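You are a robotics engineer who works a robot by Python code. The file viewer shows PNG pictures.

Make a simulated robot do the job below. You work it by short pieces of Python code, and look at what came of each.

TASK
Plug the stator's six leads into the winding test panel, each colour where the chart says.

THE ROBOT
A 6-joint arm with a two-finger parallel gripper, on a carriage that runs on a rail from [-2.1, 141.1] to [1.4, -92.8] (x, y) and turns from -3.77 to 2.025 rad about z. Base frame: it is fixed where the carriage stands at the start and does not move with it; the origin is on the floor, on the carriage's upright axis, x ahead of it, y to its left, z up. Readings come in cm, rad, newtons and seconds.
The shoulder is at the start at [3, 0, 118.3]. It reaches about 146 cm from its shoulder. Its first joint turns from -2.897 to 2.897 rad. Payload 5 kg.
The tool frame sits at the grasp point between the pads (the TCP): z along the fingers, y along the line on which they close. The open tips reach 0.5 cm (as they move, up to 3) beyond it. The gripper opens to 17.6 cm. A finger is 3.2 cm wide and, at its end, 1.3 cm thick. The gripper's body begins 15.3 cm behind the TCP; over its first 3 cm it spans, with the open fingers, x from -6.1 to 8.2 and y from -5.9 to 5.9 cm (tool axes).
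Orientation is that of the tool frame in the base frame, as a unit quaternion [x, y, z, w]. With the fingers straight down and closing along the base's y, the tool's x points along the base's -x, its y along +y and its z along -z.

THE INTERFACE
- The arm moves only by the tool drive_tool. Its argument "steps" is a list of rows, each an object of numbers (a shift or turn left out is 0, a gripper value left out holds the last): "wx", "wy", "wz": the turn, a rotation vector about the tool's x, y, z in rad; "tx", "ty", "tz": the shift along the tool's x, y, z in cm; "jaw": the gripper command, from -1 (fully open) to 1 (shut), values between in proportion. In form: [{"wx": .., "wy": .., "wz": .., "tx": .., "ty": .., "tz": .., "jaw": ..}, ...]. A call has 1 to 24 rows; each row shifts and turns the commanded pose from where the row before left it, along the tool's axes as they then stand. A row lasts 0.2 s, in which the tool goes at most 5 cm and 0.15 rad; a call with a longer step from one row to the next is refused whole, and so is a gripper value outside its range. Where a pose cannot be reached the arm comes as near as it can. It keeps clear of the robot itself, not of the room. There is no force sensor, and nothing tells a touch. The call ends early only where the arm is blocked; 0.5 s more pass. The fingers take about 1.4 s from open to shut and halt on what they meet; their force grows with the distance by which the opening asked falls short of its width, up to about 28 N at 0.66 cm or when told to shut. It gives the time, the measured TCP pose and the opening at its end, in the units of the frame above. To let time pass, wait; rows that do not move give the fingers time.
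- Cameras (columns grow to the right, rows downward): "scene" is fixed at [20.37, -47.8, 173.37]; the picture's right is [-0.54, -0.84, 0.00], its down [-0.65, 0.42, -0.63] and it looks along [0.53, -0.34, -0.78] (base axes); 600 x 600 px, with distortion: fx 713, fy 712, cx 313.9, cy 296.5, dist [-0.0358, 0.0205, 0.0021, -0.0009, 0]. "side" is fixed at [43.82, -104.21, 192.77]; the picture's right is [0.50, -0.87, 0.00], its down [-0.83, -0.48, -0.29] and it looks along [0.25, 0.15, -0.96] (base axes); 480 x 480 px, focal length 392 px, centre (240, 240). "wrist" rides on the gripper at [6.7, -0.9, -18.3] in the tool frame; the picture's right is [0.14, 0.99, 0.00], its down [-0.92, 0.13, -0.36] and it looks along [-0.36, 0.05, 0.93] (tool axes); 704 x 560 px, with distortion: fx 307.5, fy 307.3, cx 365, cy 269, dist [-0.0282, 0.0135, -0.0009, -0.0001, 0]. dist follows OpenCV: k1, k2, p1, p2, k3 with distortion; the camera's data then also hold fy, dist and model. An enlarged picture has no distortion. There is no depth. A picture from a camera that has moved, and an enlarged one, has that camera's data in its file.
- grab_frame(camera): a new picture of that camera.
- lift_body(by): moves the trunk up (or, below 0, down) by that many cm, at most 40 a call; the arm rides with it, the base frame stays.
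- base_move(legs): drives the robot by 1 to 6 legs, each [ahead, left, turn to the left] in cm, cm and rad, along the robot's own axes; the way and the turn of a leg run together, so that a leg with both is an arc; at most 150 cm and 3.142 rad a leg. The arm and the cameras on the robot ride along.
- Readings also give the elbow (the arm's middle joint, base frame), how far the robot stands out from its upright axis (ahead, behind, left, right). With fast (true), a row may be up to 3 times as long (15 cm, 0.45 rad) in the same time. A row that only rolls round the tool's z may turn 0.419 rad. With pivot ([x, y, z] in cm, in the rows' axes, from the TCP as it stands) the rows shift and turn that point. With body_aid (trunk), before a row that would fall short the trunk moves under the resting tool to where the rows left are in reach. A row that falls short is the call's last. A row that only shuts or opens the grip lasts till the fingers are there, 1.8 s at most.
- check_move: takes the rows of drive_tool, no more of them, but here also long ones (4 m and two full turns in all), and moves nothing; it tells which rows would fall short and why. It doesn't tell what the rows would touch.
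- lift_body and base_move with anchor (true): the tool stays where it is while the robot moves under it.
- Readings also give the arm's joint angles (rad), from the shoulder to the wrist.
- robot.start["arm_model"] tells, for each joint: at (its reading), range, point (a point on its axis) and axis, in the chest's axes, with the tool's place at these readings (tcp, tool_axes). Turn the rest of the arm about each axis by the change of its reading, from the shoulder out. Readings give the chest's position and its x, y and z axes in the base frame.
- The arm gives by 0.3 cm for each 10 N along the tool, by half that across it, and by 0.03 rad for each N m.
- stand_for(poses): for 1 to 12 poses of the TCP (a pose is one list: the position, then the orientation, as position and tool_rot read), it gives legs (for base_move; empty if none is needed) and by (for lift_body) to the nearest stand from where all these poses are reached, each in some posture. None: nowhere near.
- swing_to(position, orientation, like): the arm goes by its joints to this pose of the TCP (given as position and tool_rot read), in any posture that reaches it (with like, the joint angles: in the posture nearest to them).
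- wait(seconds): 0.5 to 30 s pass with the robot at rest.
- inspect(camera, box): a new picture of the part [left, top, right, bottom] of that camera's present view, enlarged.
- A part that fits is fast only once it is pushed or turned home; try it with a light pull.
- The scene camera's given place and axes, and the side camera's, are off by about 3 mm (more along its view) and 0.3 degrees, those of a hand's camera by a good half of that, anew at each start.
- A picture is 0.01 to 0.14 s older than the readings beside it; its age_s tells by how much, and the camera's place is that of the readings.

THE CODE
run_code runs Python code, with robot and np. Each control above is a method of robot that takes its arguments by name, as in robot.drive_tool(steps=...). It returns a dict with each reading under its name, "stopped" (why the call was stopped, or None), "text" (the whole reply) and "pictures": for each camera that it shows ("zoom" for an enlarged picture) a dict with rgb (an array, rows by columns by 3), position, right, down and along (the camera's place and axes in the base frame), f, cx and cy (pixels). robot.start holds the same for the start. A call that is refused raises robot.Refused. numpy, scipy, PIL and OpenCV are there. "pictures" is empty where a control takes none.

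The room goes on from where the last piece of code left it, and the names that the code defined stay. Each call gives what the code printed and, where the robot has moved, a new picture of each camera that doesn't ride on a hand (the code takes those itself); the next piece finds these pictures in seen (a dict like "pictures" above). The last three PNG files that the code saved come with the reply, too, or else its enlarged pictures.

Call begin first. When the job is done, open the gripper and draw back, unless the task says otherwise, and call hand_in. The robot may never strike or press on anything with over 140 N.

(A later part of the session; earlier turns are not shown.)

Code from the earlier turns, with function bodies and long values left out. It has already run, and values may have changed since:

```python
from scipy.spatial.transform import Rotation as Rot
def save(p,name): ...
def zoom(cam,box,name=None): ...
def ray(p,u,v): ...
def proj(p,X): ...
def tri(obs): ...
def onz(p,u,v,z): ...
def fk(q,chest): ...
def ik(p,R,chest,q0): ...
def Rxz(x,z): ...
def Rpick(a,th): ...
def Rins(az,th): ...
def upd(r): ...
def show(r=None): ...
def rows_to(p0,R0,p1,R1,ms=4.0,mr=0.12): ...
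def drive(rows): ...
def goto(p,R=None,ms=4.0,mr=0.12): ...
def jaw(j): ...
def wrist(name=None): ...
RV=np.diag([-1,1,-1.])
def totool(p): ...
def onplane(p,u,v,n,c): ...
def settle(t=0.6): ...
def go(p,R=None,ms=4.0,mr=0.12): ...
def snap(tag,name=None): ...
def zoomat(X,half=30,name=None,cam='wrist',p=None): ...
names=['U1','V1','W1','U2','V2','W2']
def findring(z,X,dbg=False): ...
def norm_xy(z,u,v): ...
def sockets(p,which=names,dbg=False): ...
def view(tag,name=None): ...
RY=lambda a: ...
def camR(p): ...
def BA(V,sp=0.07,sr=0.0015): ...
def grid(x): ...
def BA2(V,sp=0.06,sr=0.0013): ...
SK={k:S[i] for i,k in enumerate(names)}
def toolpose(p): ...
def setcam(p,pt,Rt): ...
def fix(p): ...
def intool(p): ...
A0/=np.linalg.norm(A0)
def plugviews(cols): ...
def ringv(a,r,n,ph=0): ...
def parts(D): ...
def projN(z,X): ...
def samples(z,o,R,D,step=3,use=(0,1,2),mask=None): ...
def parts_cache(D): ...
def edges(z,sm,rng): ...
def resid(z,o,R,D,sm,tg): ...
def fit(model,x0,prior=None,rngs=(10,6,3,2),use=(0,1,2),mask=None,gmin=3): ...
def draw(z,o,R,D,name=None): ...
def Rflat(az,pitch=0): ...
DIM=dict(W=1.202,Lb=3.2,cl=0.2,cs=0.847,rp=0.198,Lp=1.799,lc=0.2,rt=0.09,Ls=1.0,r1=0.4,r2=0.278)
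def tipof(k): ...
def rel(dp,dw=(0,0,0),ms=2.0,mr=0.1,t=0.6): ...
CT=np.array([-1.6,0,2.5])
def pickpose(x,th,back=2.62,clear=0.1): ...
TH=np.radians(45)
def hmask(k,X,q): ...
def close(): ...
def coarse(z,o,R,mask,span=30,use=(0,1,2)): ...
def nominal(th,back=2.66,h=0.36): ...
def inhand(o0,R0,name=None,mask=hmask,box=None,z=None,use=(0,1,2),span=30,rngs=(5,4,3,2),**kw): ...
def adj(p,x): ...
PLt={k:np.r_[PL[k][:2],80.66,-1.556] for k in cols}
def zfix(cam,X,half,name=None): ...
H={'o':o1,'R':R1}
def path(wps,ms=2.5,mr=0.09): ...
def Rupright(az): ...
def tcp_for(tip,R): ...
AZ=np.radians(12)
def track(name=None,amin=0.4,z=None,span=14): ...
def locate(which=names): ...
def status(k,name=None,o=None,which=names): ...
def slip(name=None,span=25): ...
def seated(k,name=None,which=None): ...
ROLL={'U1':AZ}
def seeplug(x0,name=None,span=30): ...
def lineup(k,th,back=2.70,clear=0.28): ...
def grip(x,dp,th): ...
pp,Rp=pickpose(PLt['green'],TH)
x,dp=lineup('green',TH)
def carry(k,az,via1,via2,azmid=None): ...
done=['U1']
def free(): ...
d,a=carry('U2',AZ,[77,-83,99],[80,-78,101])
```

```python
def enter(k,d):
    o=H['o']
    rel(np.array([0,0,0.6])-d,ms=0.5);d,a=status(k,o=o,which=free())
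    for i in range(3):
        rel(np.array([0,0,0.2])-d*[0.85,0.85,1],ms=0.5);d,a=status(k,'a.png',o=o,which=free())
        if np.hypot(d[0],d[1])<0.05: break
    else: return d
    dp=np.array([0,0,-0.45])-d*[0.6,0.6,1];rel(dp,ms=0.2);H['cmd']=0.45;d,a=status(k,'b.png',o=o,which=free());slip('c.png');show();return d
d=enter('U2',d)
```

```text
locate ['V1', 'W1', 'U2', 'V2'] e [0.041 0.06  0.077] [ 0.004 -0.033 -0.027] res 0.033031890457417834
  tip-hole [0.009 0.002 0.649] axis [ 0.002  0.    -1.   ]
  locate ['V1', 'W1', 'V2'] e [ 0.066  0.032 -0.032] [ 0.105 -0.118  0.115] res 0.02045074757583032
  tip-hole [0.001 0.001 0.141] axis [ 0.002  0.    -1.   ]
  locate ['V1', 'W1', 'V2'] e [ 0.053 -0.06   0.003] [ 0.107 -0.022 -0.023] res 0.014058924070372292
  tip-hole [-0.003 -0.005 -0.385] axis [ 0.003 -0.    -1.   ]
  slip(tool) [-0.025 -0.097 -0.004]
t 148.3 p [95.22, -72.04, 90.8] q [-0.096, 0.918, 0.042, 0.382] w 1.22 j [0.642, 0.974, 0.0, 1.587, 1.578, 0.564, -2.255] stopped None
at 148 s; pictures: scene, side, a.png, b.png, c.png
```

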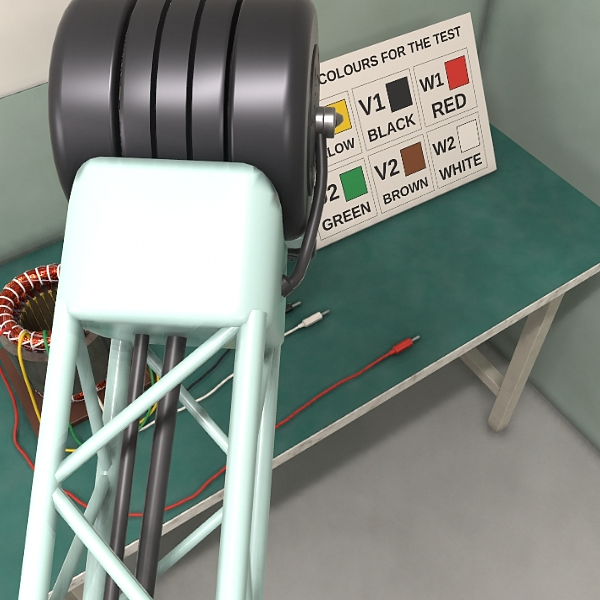

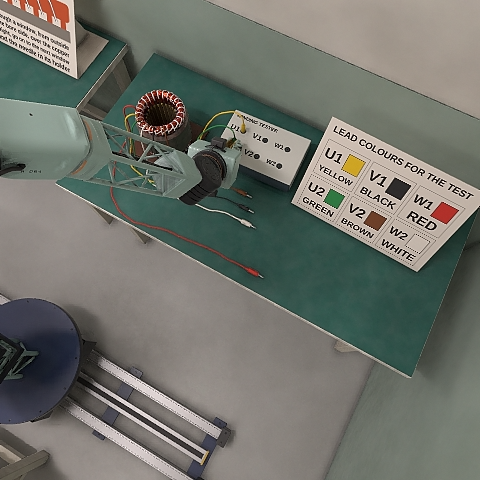

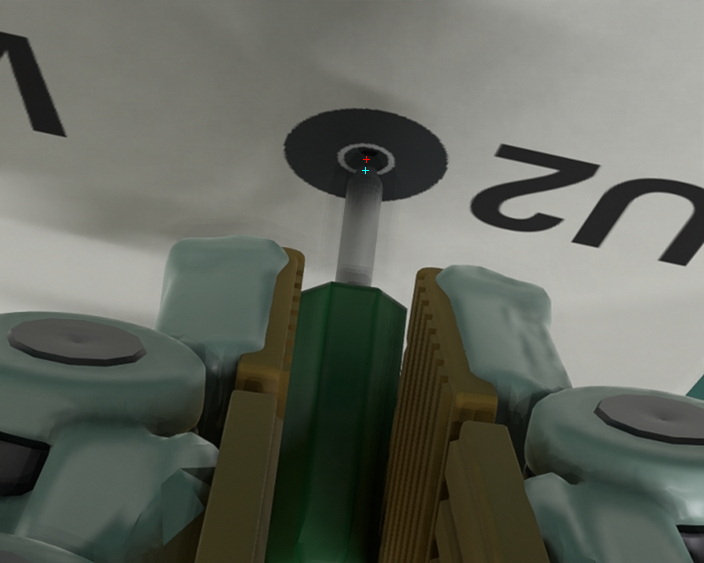

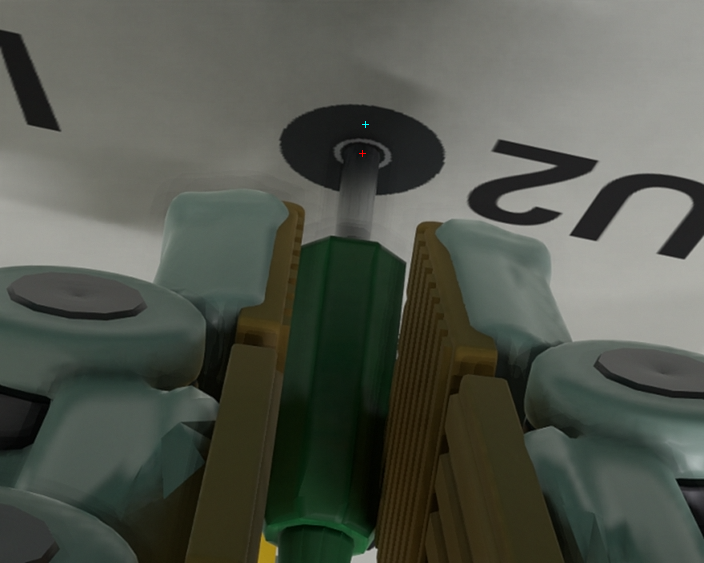

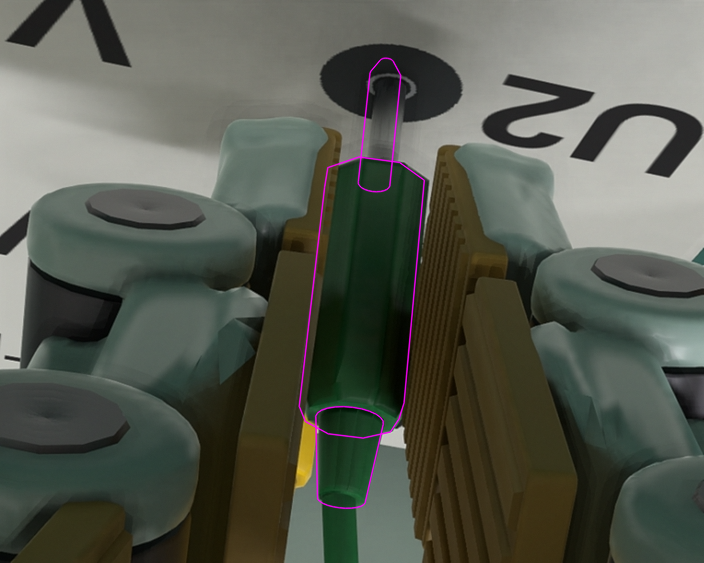

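```python
def push(k):
    o=H['o'];s0=slip()
    for stp in(0.55,0.5,0.4,0.3,0.2,0.15):
        rel([0,0,-stp],ms=0.2);H['cmd']+=stp;d,a=status(k,'a.png',o=o,which=[n for n in free() if n!=k]);sl=slip()-s0;print('   cmd %.2f depth %.2f'%(H['cmd'],-d[2]))
        if np.linalg.norm(sl)>0.2: print('slipping');return False
    if d[2]>-1.78: return False
    up=H['cmd']+d[2];rel([0,0,up+0.12],ms=0.2);d2,a=status(k,'b.png',o=o,which=[n for n in free() if n!=k]);slip();show()
    rel([0,0,-0.08],ms=0.15)
    return d2[2]<-1.78
ok=push('U2');print(ok)
```

```text
slip(tool) [-0.025 -0.097 -0.004]
  locate ['V1', 'W1', 'V2'] e [ 0.014 -0.04  -0.014] [ 0.062 -0.016  0.024] res 0.009521597226851176
  tip-hole [-0.048 -0.005 -0.907] axis [ 0.     0.004 -1.   ]
  slip(tool) [-0.035 -0.083 -0.009]
   cmd 1.00 depth 0.91
  locate ['V1', 'W1', 'V2'] e [-0.027 -0.009  0.057] [0.139 0.133 0.033] res 0.03704322277164607
  tip-hole [ 0.024 -0.044 -1.273] axis [ 0.006  0.005 -1.   ]
  slip(tool) [-0.025 -0.097 -0.004]
   cmd 1.50 depth 1.27
  locate ['V1', 'W1', 'V2'] e [ 0.021 -0.024 -0.03 ] [ 0.122 -0.05  -0.009] res 0.01696272257838553
  tip-hole [ 0.003 -0.044 -1.391] axis [ 0.008  0.01  -1.   ]
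  slip(tool) [-0.014 -0.099  0.   ]
   cmd 1.90 depth 1.39
  locate ['V1', 'W1', 'V2'] e [-0.068  0.003 -0.017] [-0.118 -0.122 -0.069] res 0.012324999505099604
  tip-hole [ 0.033 -0.032 -1.82 ] axis [ 0.01   0.008 -1.   ]
  slip(tool) [ 0.141 -0.082  0.059]
   cmd 2.20 depth 1.82
  locate ['V1', 'W1', 'V2'] e [-0.056  0.043 -0.032] [ 0.022 -0.03  -0.169] res 0.012420417124393707
  tip-hole [ 0.041 -0.029 -1.828] axis [ 0.015  0.007 -1.   ]
  slip(tool) [ 0.141 -0.082  0.059]
   cmd 2.40 depth 1.83
  locate ['V1', 'W1', 'V2'] e [-0.085  0.03  -0.077] [-0.04  -0.103 -0.033] res 0.014051484350550841
  tip-hole [ 0.032 -0.022 -1.825] axis [ 0.017  0.008 -1.   ]
  slip(tool) [ 0.011 -0.09   0.009]
   cmd 2.55 depth 1.83
  locate ['V1', 'W1', 'V2'] e [-0.06   0.029 -0.075] [ 0.049 -0.004 -0.073] res 0.005672975167589633
  tip-hole [-0.001 -0.013 -1.828] axis [-0.     0.004 -1.   ]
  slip(tool) [ 0.141 -0.082  0.059]
t 157.9 p [95.34, -72.22, 89.53] q [-0.092, 0.919, 0.042, 0.381] w 1.22 j [0.642, 0.991, 0.0, 1.583, 1.595, 0.564, -2.271] stopped None
True
at 159 s; pictures: scene, side, a.png, b.png
```

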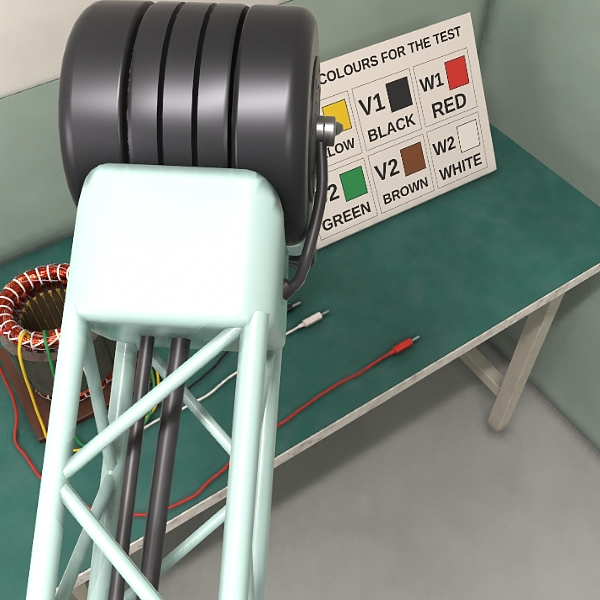

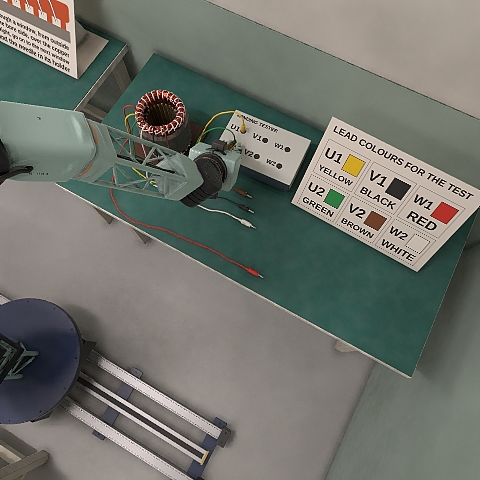

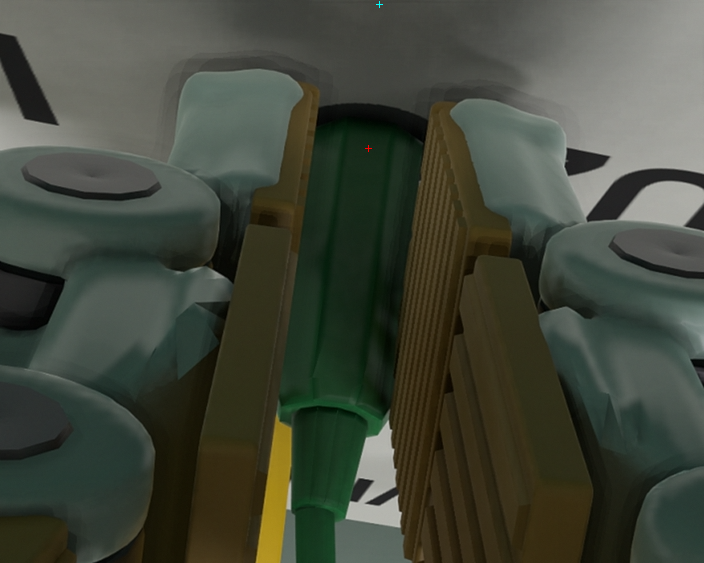

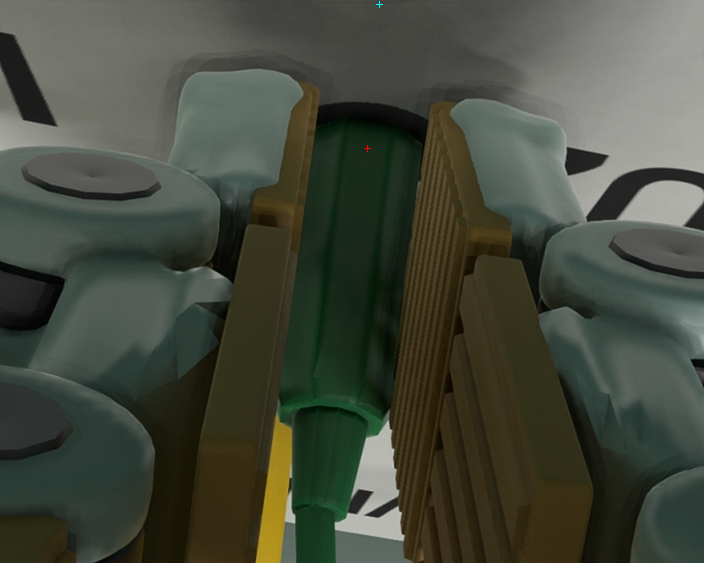

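```python
def release(k,az):
    drive([dict(jaw=0.85),dict(jaw=0.8),dict(jaw=0.75),dict(jaw=0.7)]);settle(0.8)
    hdir=np.array([np.cos(az),np.sin(az),0]);ROLL[k]=az;done.append(k)
    rel(-hdir*4+[0,0,1.5],ms=1);seated(k,'a.png',which=free() or None);wrist('b.png')
    rel(-hdir*5+[0,-2,4],ms=1.5);wrist('c.png');show()
release('U2',AZ)
```

```text
locate ['V1', 'W1', 'V2', 'W2'] e [ 0.098 -0.058  0.051] [-0.013  0.06   0.039] res 0.0290367239872049
  seated U2 [ 0.007 -0.007 -0.01   0.013 -0.003  0.013] rms 0.25 200
t 164.9 p [86.56, -76.17, 94.83] q [-0.093, 0.919, 0.042, 0.38] w 2.59 j [0.744, 0.885, 0.0, 1.702, 1.525, 0.616, -2.292] stopped None
at 165 s; pictures: scene, side, a.png, b.png, c.png
```

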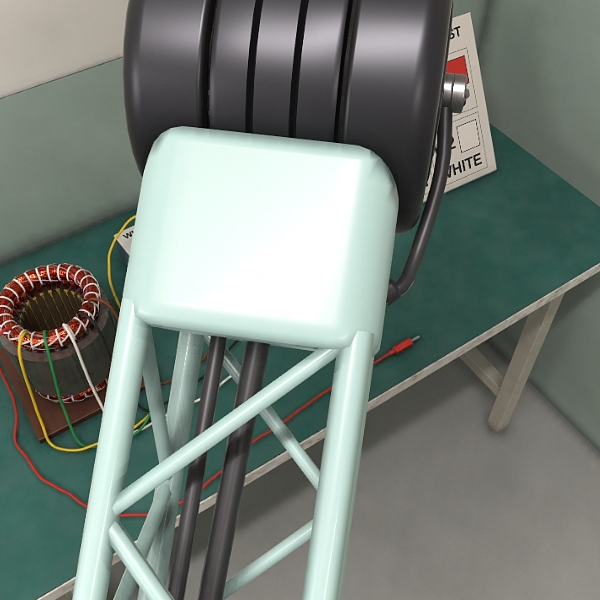

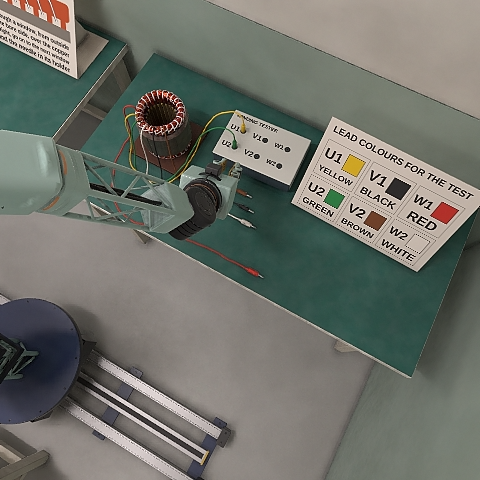

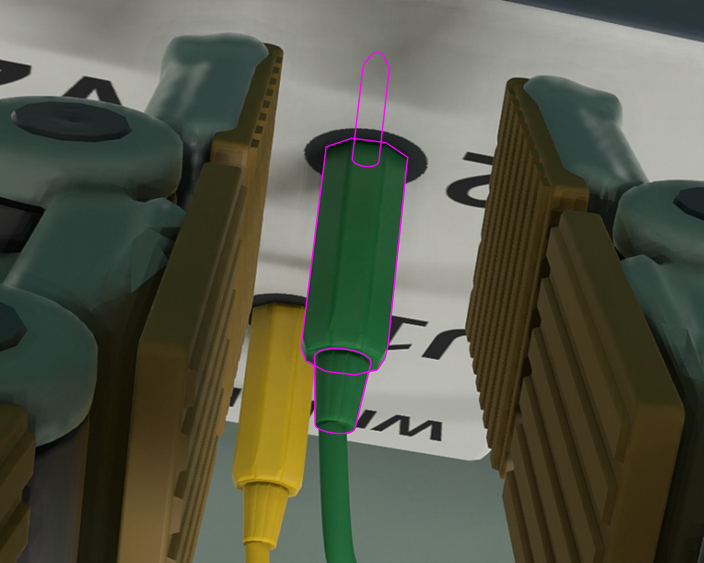

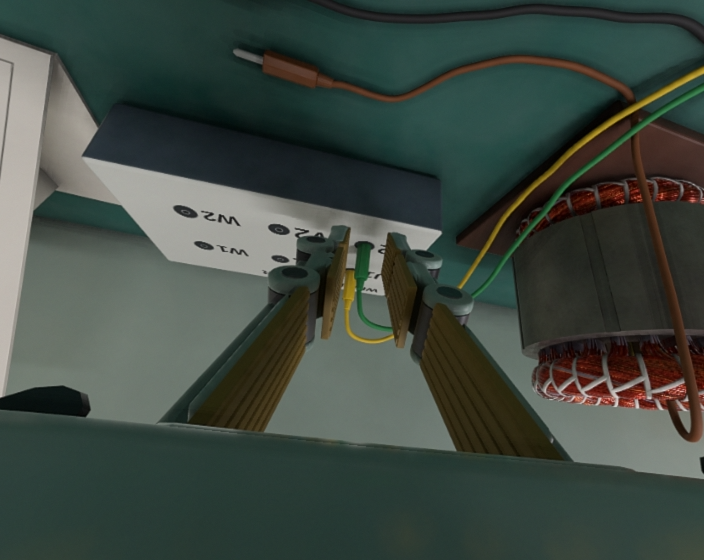

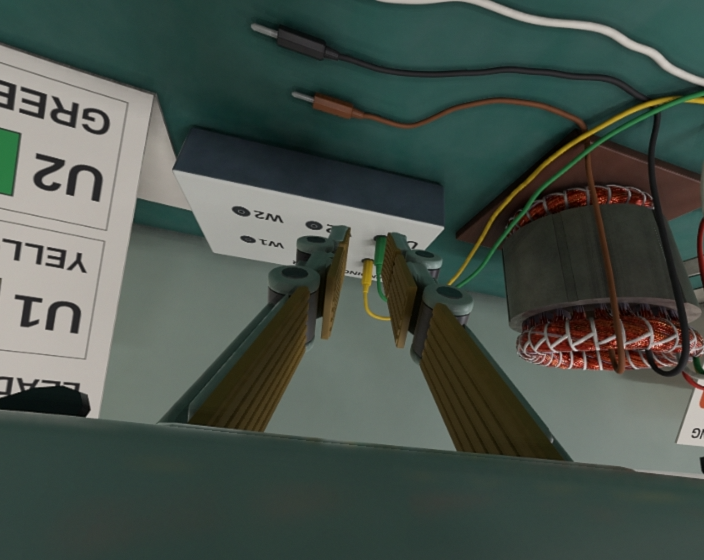

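```python
TH=np.radians(38)
path([([82,-83,101],RY(12)@RV),([82,-84,99],Rpick(A0,0))],ms=3.5,mr=0.12)
jaw(0.73)
pp,Rp=pickpose(PLt['black'],TH,2.85,0.3);path([(pp+[0,0,7],Rp)],ms=3.5,mr=0.12);wrist('a.png');show()
zoom('side',[120,80,280,240],'b.png');
```

```text
path err [-0.23  0.16 -0.01] [ 0.003 -0.006  0.   ]
  path err [ 0.168 -0.032 -0.175] [-0.001  0.004  0.   ]
t 172.8 p [83.81, -81.54, 90.14] q [0.674, -0.663, 0.231, 0.23] w 2.35 j [0.415, 0.967, 0.0, 1.534, -1.127, 0.67, -1.075] stopped None
at 173 s; pictures: scene, side, a.png, b.png
```

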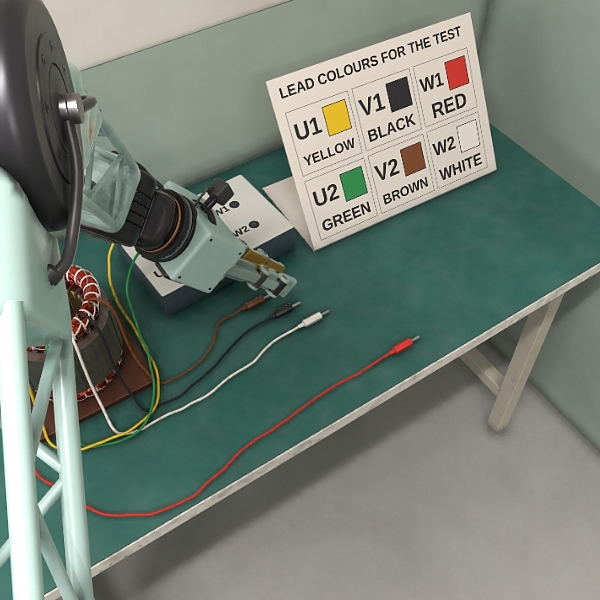

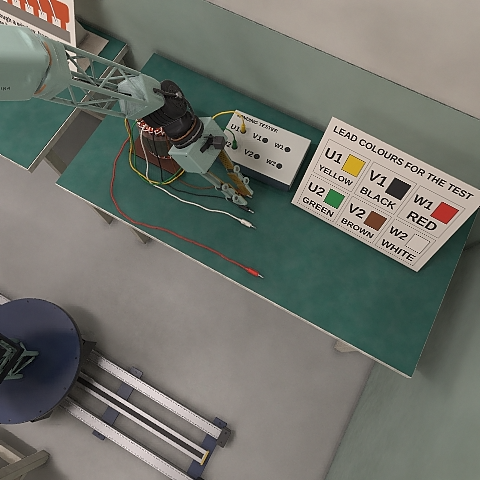

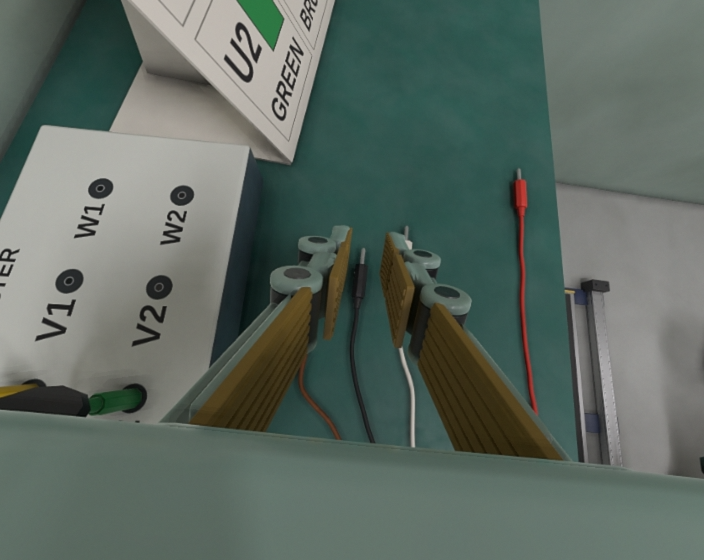

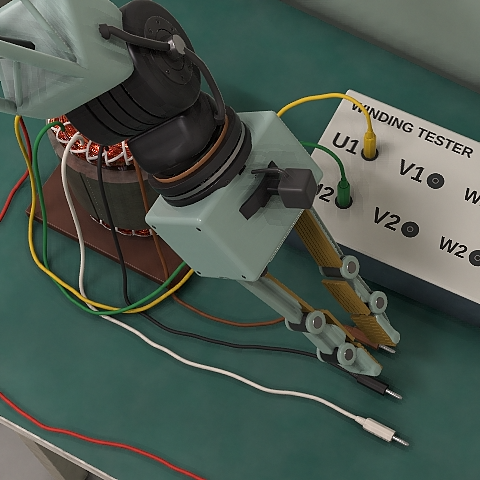

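```python
x,dp=lineup('black',TH,2.85,0.3);show();zoomat([88,-65,92],110,'c.png',cam='scene');
```

```text
go [ 83.642 -81.508  86.315] err [-0.082 -0.102  0.185] [-0.004 -0.003 -0.002]
  plug [ 83.652 -84.558  80.64   -1.559] rms 0.29 n 301
  plug [ 83.753 -84.484  80.728  -1.557] rms 0.27 n 314
  to go [ 0.024 -0.081 -0.701]
t 176.0 p [83.68, -81.18, 83.95] q [0.674, -0.664, 0.23, 0.226] w 2.35 j [0.415, 1.037, 0.0, 1.531, -1.197, 0.639, -0.977] stopped None
at 176 s; pictures: scene, side, a.png, b.png, c.png
```

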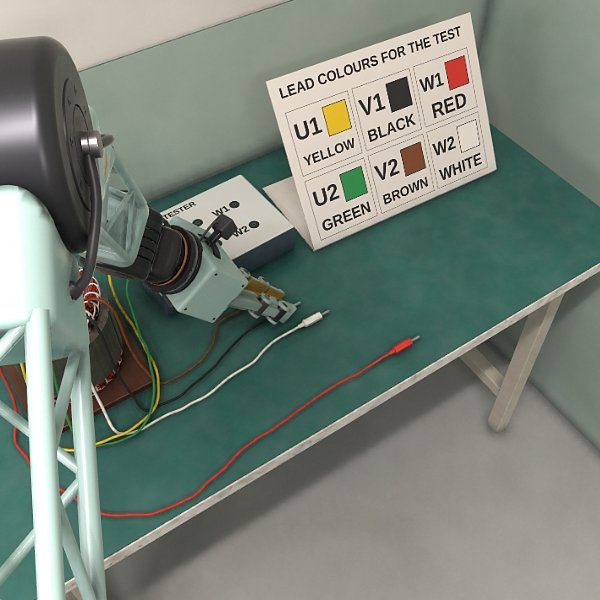

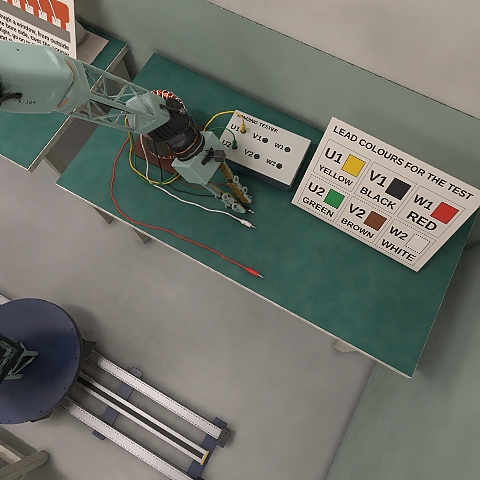

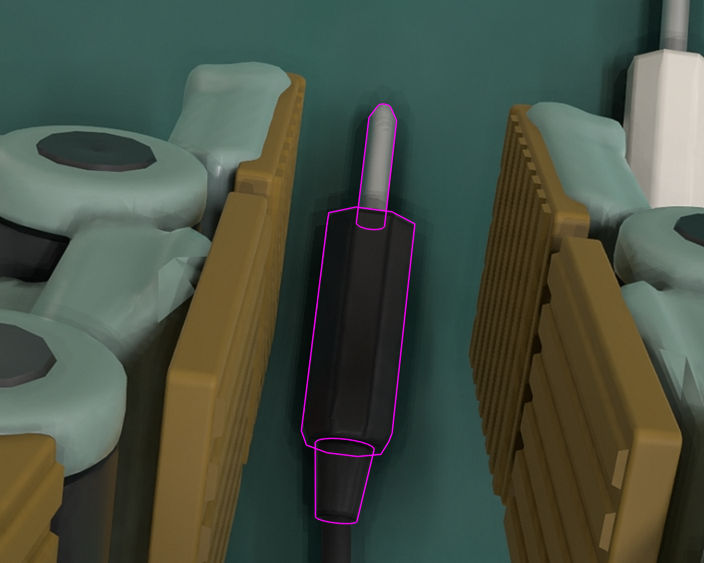

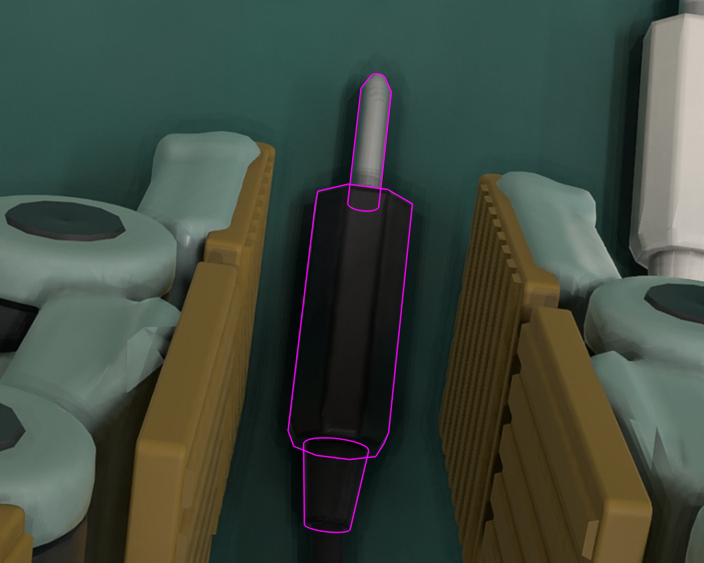

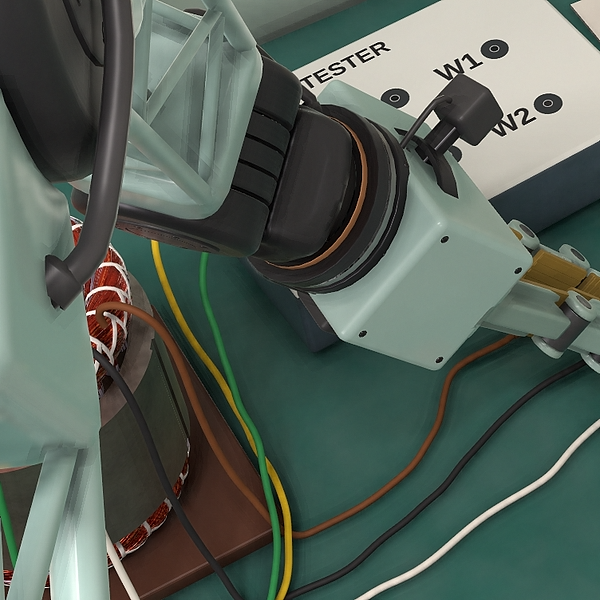

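```python
BOX=[305,202,421,294]
g=grip(x,dp+[0,0,-0.08],TH);show()
```

```text
plug [ 83.744 -84.575  80.72   -1.556] rms 0.26 n 332
  pre o [ 0.901 -0.021  3.961] back 2.87 h 0.37
t 180.0 p [83.73, -81.45, 83.18] q [0.673, -0.665, 0.23, 0.227] w 1.19 j [0.417, 1.047, 0.0, 1.529, -1.21, 0.635, -0.962] stopped None
  inhand o [ 0.912 -0.029  4.096] tip [ 2.37  -0.037  5.151] ang 35.9 back 2.97 h 0.18 dr [-0.008 -0.032  0.003] rms 0.36 n 250 sg [0.01  0.002]
  inhand o [ 0.887 -0.019  4.246] tip [ 2.345 -0.025  5.302] ang 35.9 back 3.04 h 0.04 dr [ 0.007 -0.032  0.001] rms 0.30 n 251 sg [0.011 0.002]
  track shift [ 0.056 -0.032  0.023] rms 0.22 80
  held o [ 0.958 -0.032  3.983]
t 183.2 p [83.65, -80.43, 90.45] q [0.673, -0.665, 0.23, 0.228] w 1.19 j [0.405, 0.958, 0.0, 1.552, -1.124, 0.668, -1.059] stopped None
at 183 s; pictures: scene, side, a.png, b.png, c.png
```

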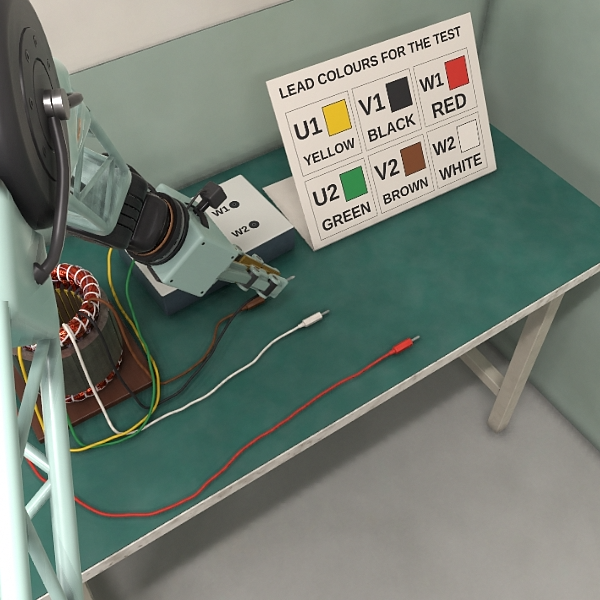

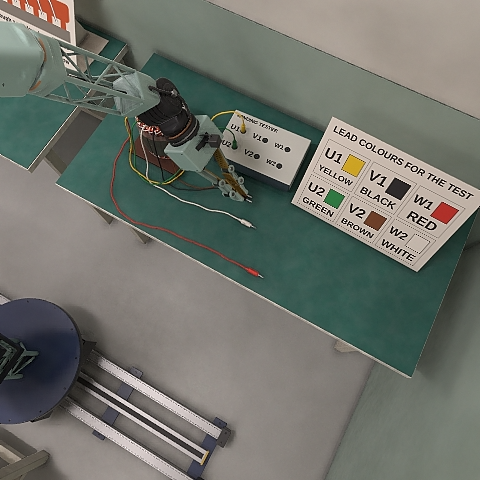

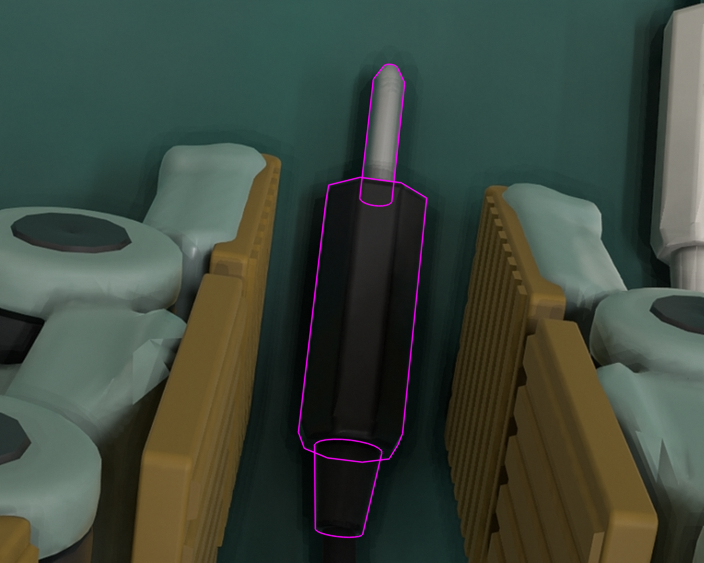

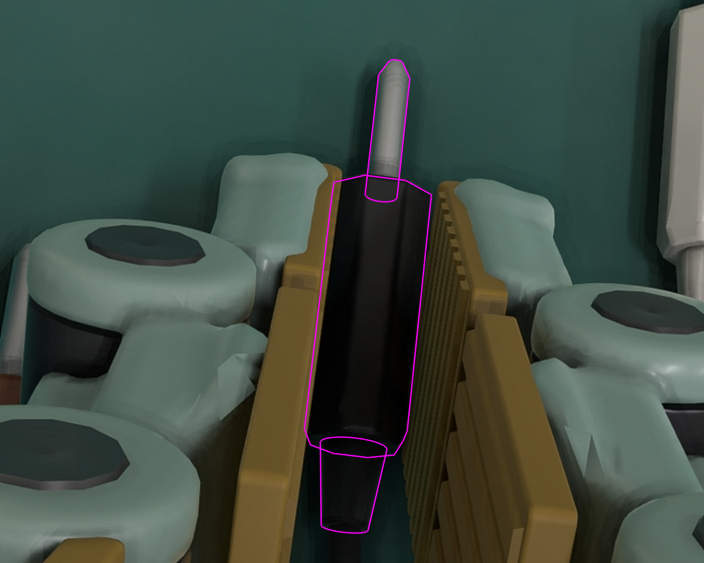

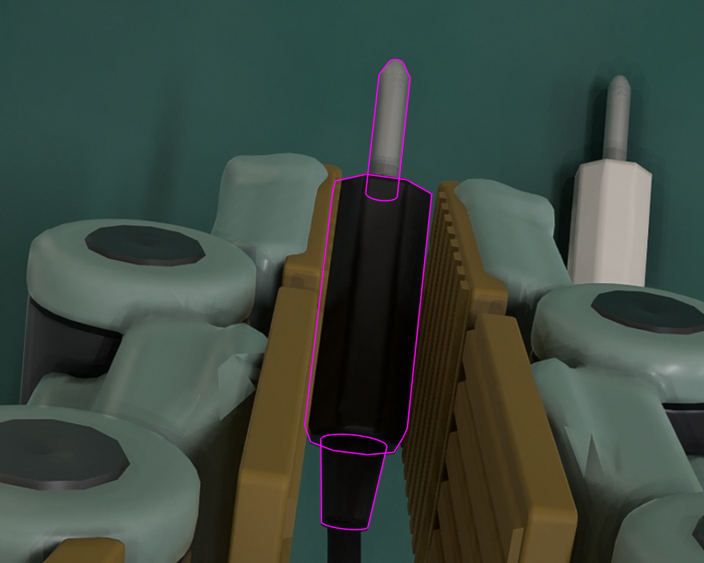

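```python
def tipcheck():
    pt,Rt,p=locate(free());o,R=H['o'],H['R'];tipw=pt+Rt@(o+1.8*R[:,0])
    zs_=[zfix('scene',tipw,35),zfix('side',tipw,28)];obs=[]
    zw_=setcam(zoom('wrist',BOX),pt,Rt);obs.append((zw_,*proj(zw_,tipw)))
    for zq,nm in zip(zs_,'ab'):
        o0=pt+Rt@o;m=lambda k,X,q:X[0]>0.9
        o0=o0+coarse(zq,o0,Rt@R,m,12,(1,))
        model=lambda x:[(zq,o0+x,Rt@R,DIM)]
        x,rms,n,sg=fit(model,np.zeros(3),prior=lambda x:x/0.3,rngs=(3,2),use=(1,),mask=m);draw(*model(x)[0],nm+'.png')
        obs.append((zq,*proj(zq,o0+x+1.8*Rt@R[:,0])))
        X,e=tri([obs[0],obs[-1]]);print('  tip(tool)',Rt.T@(X-pt),e,'rms %.2f'%rms)
    X,e=tri(obs);print('  all',Rt.T@(X-pt),e,'assumed',o+1.8*R[:,0])
tipcheck()
```

```text
locate [] e [0. 0. 0.] [0. 0. 0.] res None
  tip(tool) [ 2.411 -0.04   5.024] [0.018, 0.018] rms 0.27
  tip(tool) [ 2.413 -0.085  5.106] [0.061, 0.061] rms 0.22
  all [ 2.414 -0.087  5.101] [0.062, 0.005, 0.06] assumed [ 2.382 -0.036  5.084]
at 183 s; pictures: a.png, b.png
```

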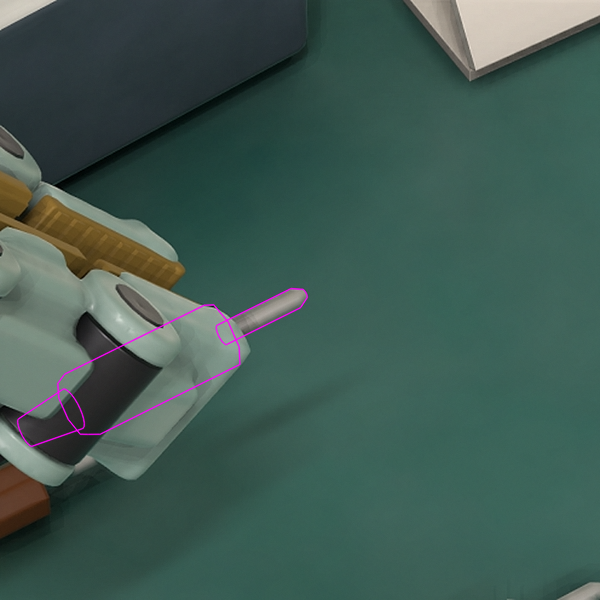

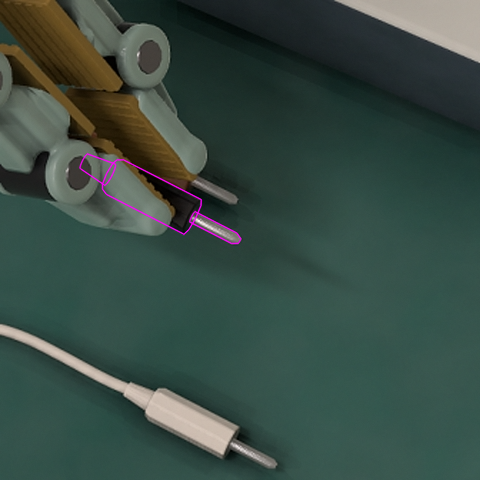

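```python
def setang(deg):
    tip=H['o']+1.8*H['R'][:,0];aa=np.radians(deg);H['R']=np.c_[[np.cos(aa),0,np.sin(aa)],[0,-1,0],[np.sin(aa),0,-np.cos(aa)]];H['o']=tip-1.8*H['R'][:,0]
setang(37.2)
d,a=carry('V1',AZ,[83,-79,96],[84,-78,98])
```

```text
path err [ 0.05 -0.09 -0.23] [-0.002 -0.004 -0.001]
  path err [-0.081  0.054  0.026] [-0.002  0.005  0.005]
t 193.5 p [101.81, -79.07, 92.59] q [-0.096, 0.892, 0.047, 0.44] w 1.19 j [0.682, 1.073, 0.0, 1.349, 1.525, 0.67, -2.164] stopped None
  track shift [0.019 0.041 0.003] rms 0.28 79
  locate ['V1', 'W1', 'V2', 'W2'] e [0.068 0.076 0.031] [0.056 0.084 0.199] res 0.08464111569031582
  tip-hole [-0.078  0.138  1.523] axis [-0.005 -0.001 -1.   ]
at 194 s; pictures: scene, side, b.png, a.png, c.png
```

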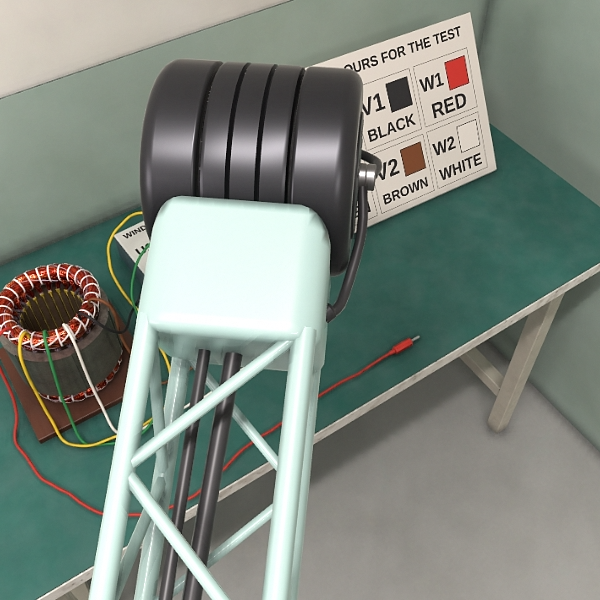

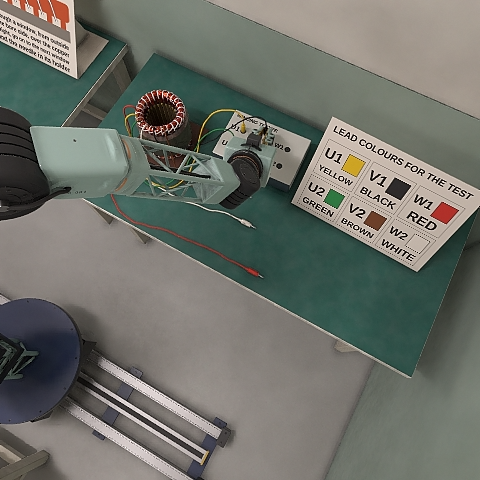

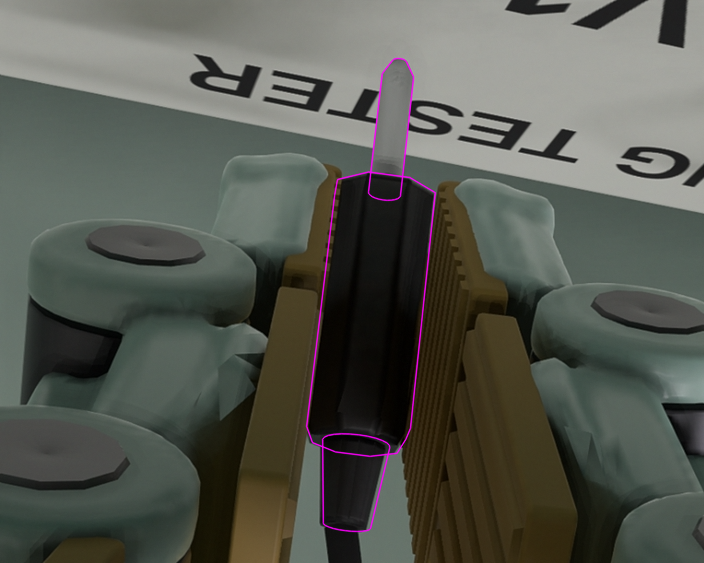

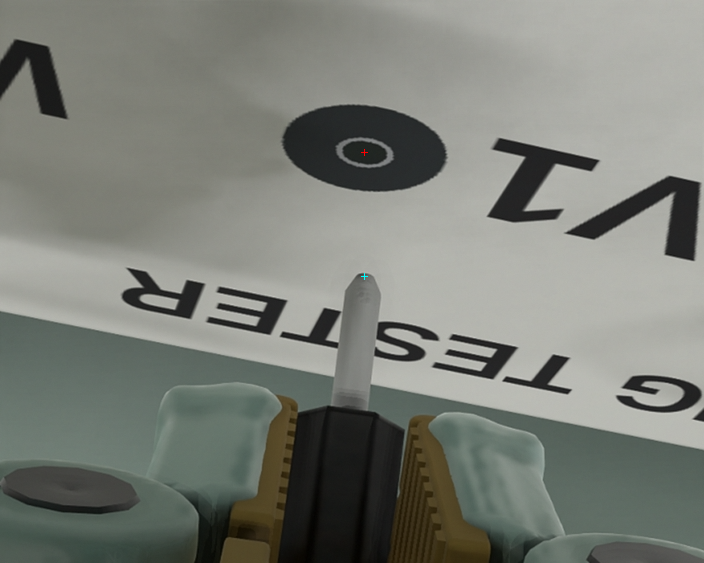

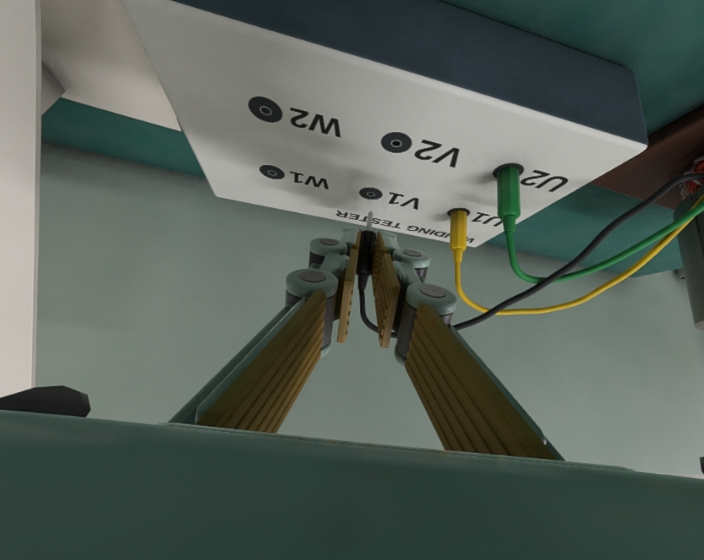

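```python
d=enter('V1',d)
```

```text
locate ['V1', 'W1', 'V2', 'W2'] e [ 0.054 -0.014 -0.05 ] [ 0.023 -0.034 -0.098] res 0.0248186449736372
  tip-hole [-0.05  -0.03   0.612] axis [-0.005 -0.001 -1.   ]
  locate ['W1', 'V2', 'W2'] e [ 0.02  -0.006 -0.013] [ 0.063 -0.01  -0.104] res 0.006100489395800129
  tip-hole [-0.05  -0.024  0.207] axis [-0.005 -0.001 -1.   ]
  locate ['W1', 'V2', 'W2'] e [ 0.032  0.037 -0.034] [ 0.065  0.054 -0.004] res 0.006941456688198816
  tip-hole [0.005 0.06  0.207] axis [-0.006 -0.002 -1.   ]
  locate ['W1', 'V2', 'W2'] e [ 0.038 -0.027  0.007] [ 0.035  0.026 -0.235] res 0.013005754783429191
  tip-hole [0.087 0.01  0.105] axis [-0.005 -0.001 -1.   ]
at 198 s; pictures: scene, side, a.png
```

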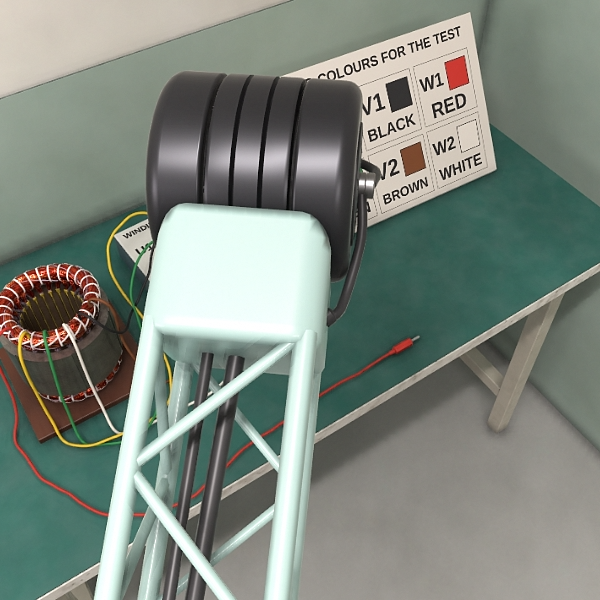

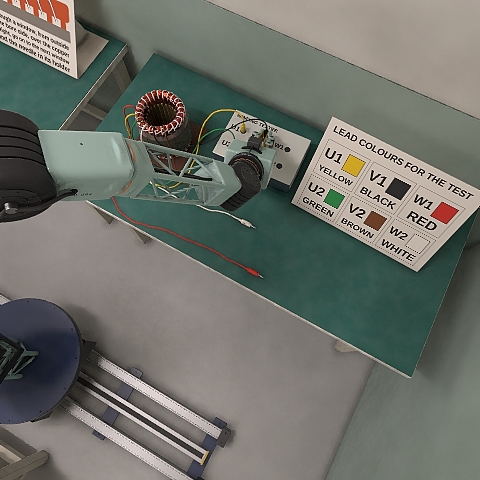

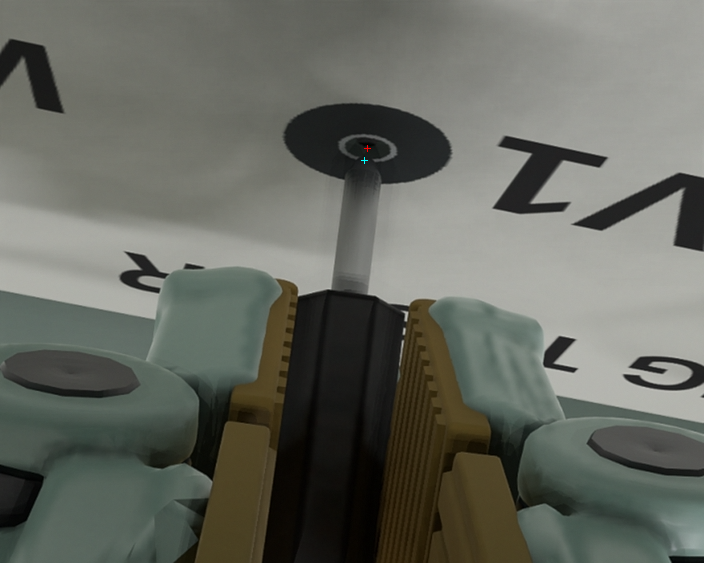

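```python
rel(np.array([0,0,-0.45])-d*[0.7,0.7,1],ms=0.15);H['cmd']=0.45;d,a=status('V1','b.png',o=H['o'],which=free());slip('c.png');show()
```

```text
locate ['W1', 'V2', 'W2'] e [ 0.09   0.075 -0.08 ] [ 0.012  0.006 -0.08 ] res 0.010244444862952673
  tip-hole [ 0.043  0.007 -0.45 ] axis [-0.005 -0.002 -1.   ]
  slip(tool) [-0.028 -0.033 -0.009]
t 199.9 p [101.84, -79.23, 90.62] q [-0.096, 0.892, 0.047, 0.44] w 1.19 j [0.682, 1.098, 0.0, 1.339, 1.545, 0.668, -2.189] stopped None
at 200 s; pictures: scene, side, b.png, c.png
```

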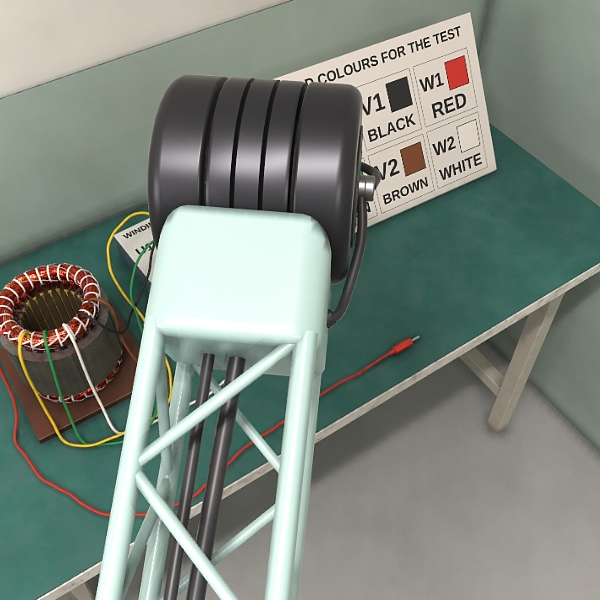

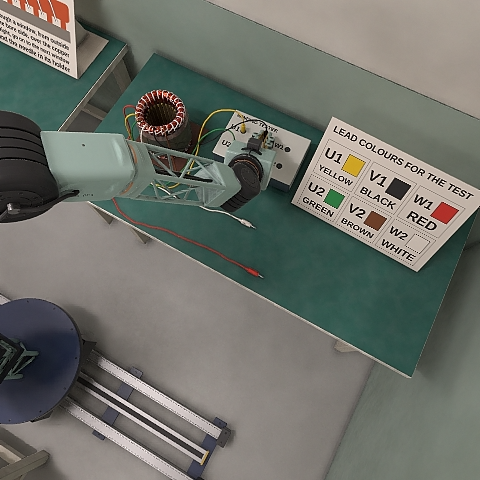

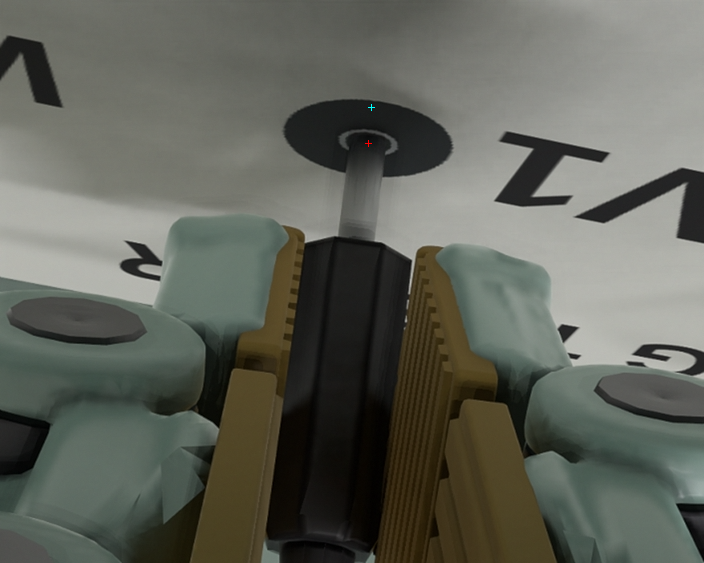

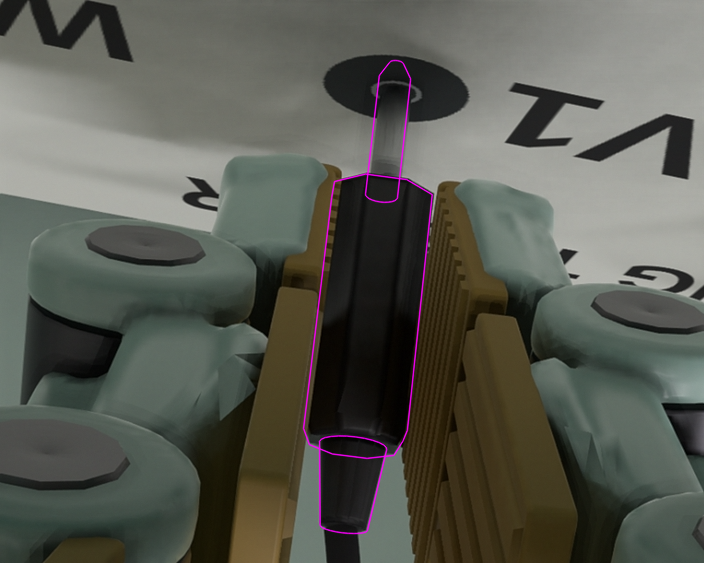

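```python
ok=push('V1');print(ok)
if ok: release('V1',AZ)
```

```text
slip(tool) [-0.028 -0.033 -0.009]
  locate ['W1', 'V2', 'W2'] e [ 0.106  0.076 -0.027] [-0.161 -0.078 -0.073] res 0.018610546213156387
  tip-hole [ 0.044  0.004 -0.859] axis [-0.003 -0.001 -1.   ]
  slip(tool) [-0.028 -0.033 -0.009]
   cmd 1.00 depth 0.86
  locate ['W1', 'V2', 'W2'] e [-0.004 -0.011 -0.056] [-0.08  -0.066 -0.065] res 0.01246383351330399
  tip-hole [ 0.046  0.006 -1.274] axis [-0.001 -0.004 -1.   ]
  slip(tool) [-0.028 -0.033 -0.009]
   cmd 1.50 depth 1.27
  locate ['W1', 'V2', 'W2'] e [0.04  0.063 0.029] [-0.03   0.085 -0.073] res 0.011197894676981054
  tip-hole [ 0.045  0.002 -1.44 ] axis [ 0.005  0.    -1.   ]
  slip(tool) [-0.028 -0.033 -0.009]
   cmd 1.90 depth 1.44
  locate ['W1', 'V2', 'W2'] e [ 0.027 -0.016 -0.015] [ 0.014  0.103 -0.112] res 0.013143776027300241
  tip-hole [ 0.04   0.001 -1.839] axis [ 0.003 -0.    -1.   ]
  slip(tool) [ 0.144 -0.045  0.058]
   cmd 2.20 depth 1.84
  locate ['W1', 'V2', 'W2'] e [ 0.059 -0.008 -0.084] [-0.127  0.275 -0.17 ] res 0.027943296069540616
  tip-hole [ 0.042  0.003 -1.858] axis [ 0.007  0.    -1.   ]
  slip(tool) [ 0.123 -0.029  0.049]
   cmd 2.40 depth 1.86
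  locate ['W1', 'V2', 'W2'] e [ 0.058 -0.009 -0.082] [-0.122  0.268 -0.178] res 0.02774809311711618
  tip-hole [ 0.043  0.002 -1.859] axis [ 0.008 -0.001 -1.   ]
  slip(tool) [ 0.123 -0.029  0.049]
   cmd 2.55 depth 1.86
  locate ['W1', 'V2', 'W2'] e [ 0.075  0.015 -0.053] [-0.151  0.007 -0.154] res 0.022049344673346627
  tip-hole [ 0.023  0.004 -1.857] axis [-0.008 -0.004 -1.   ]
  slip(tool) [ 0.144 -0.045  0.058]
t 209.1 p [101.88, -79.16, 89.23] q [-0.096, 0.893, 0.046, 0.438] w 1.19 j [0.681, 1.114, 0.0, 1.337, 1.559, 0.665, -2.208] stopped None
True
  locate ['W1', 'V2', 'W2'] e [0.026 0.093 0.038] [ 0.045 -0.081  0.056] res 0.010683829977315568
  seated V1 [ 0.01  -0.008 -0.035  0.006  0.002  0.013] rms 0.30 208
t 216.1 p [92.99, -83.11, 94.69] q [-0.096, 0.892, 0.048, 0.44] w 2.63 j [0.778, 1.005, 0.0, 1.475, 1.522, 0.728, -2.255] stopped None
at 216 s; pictures: scene, side, a.png, b.png, c.png
```

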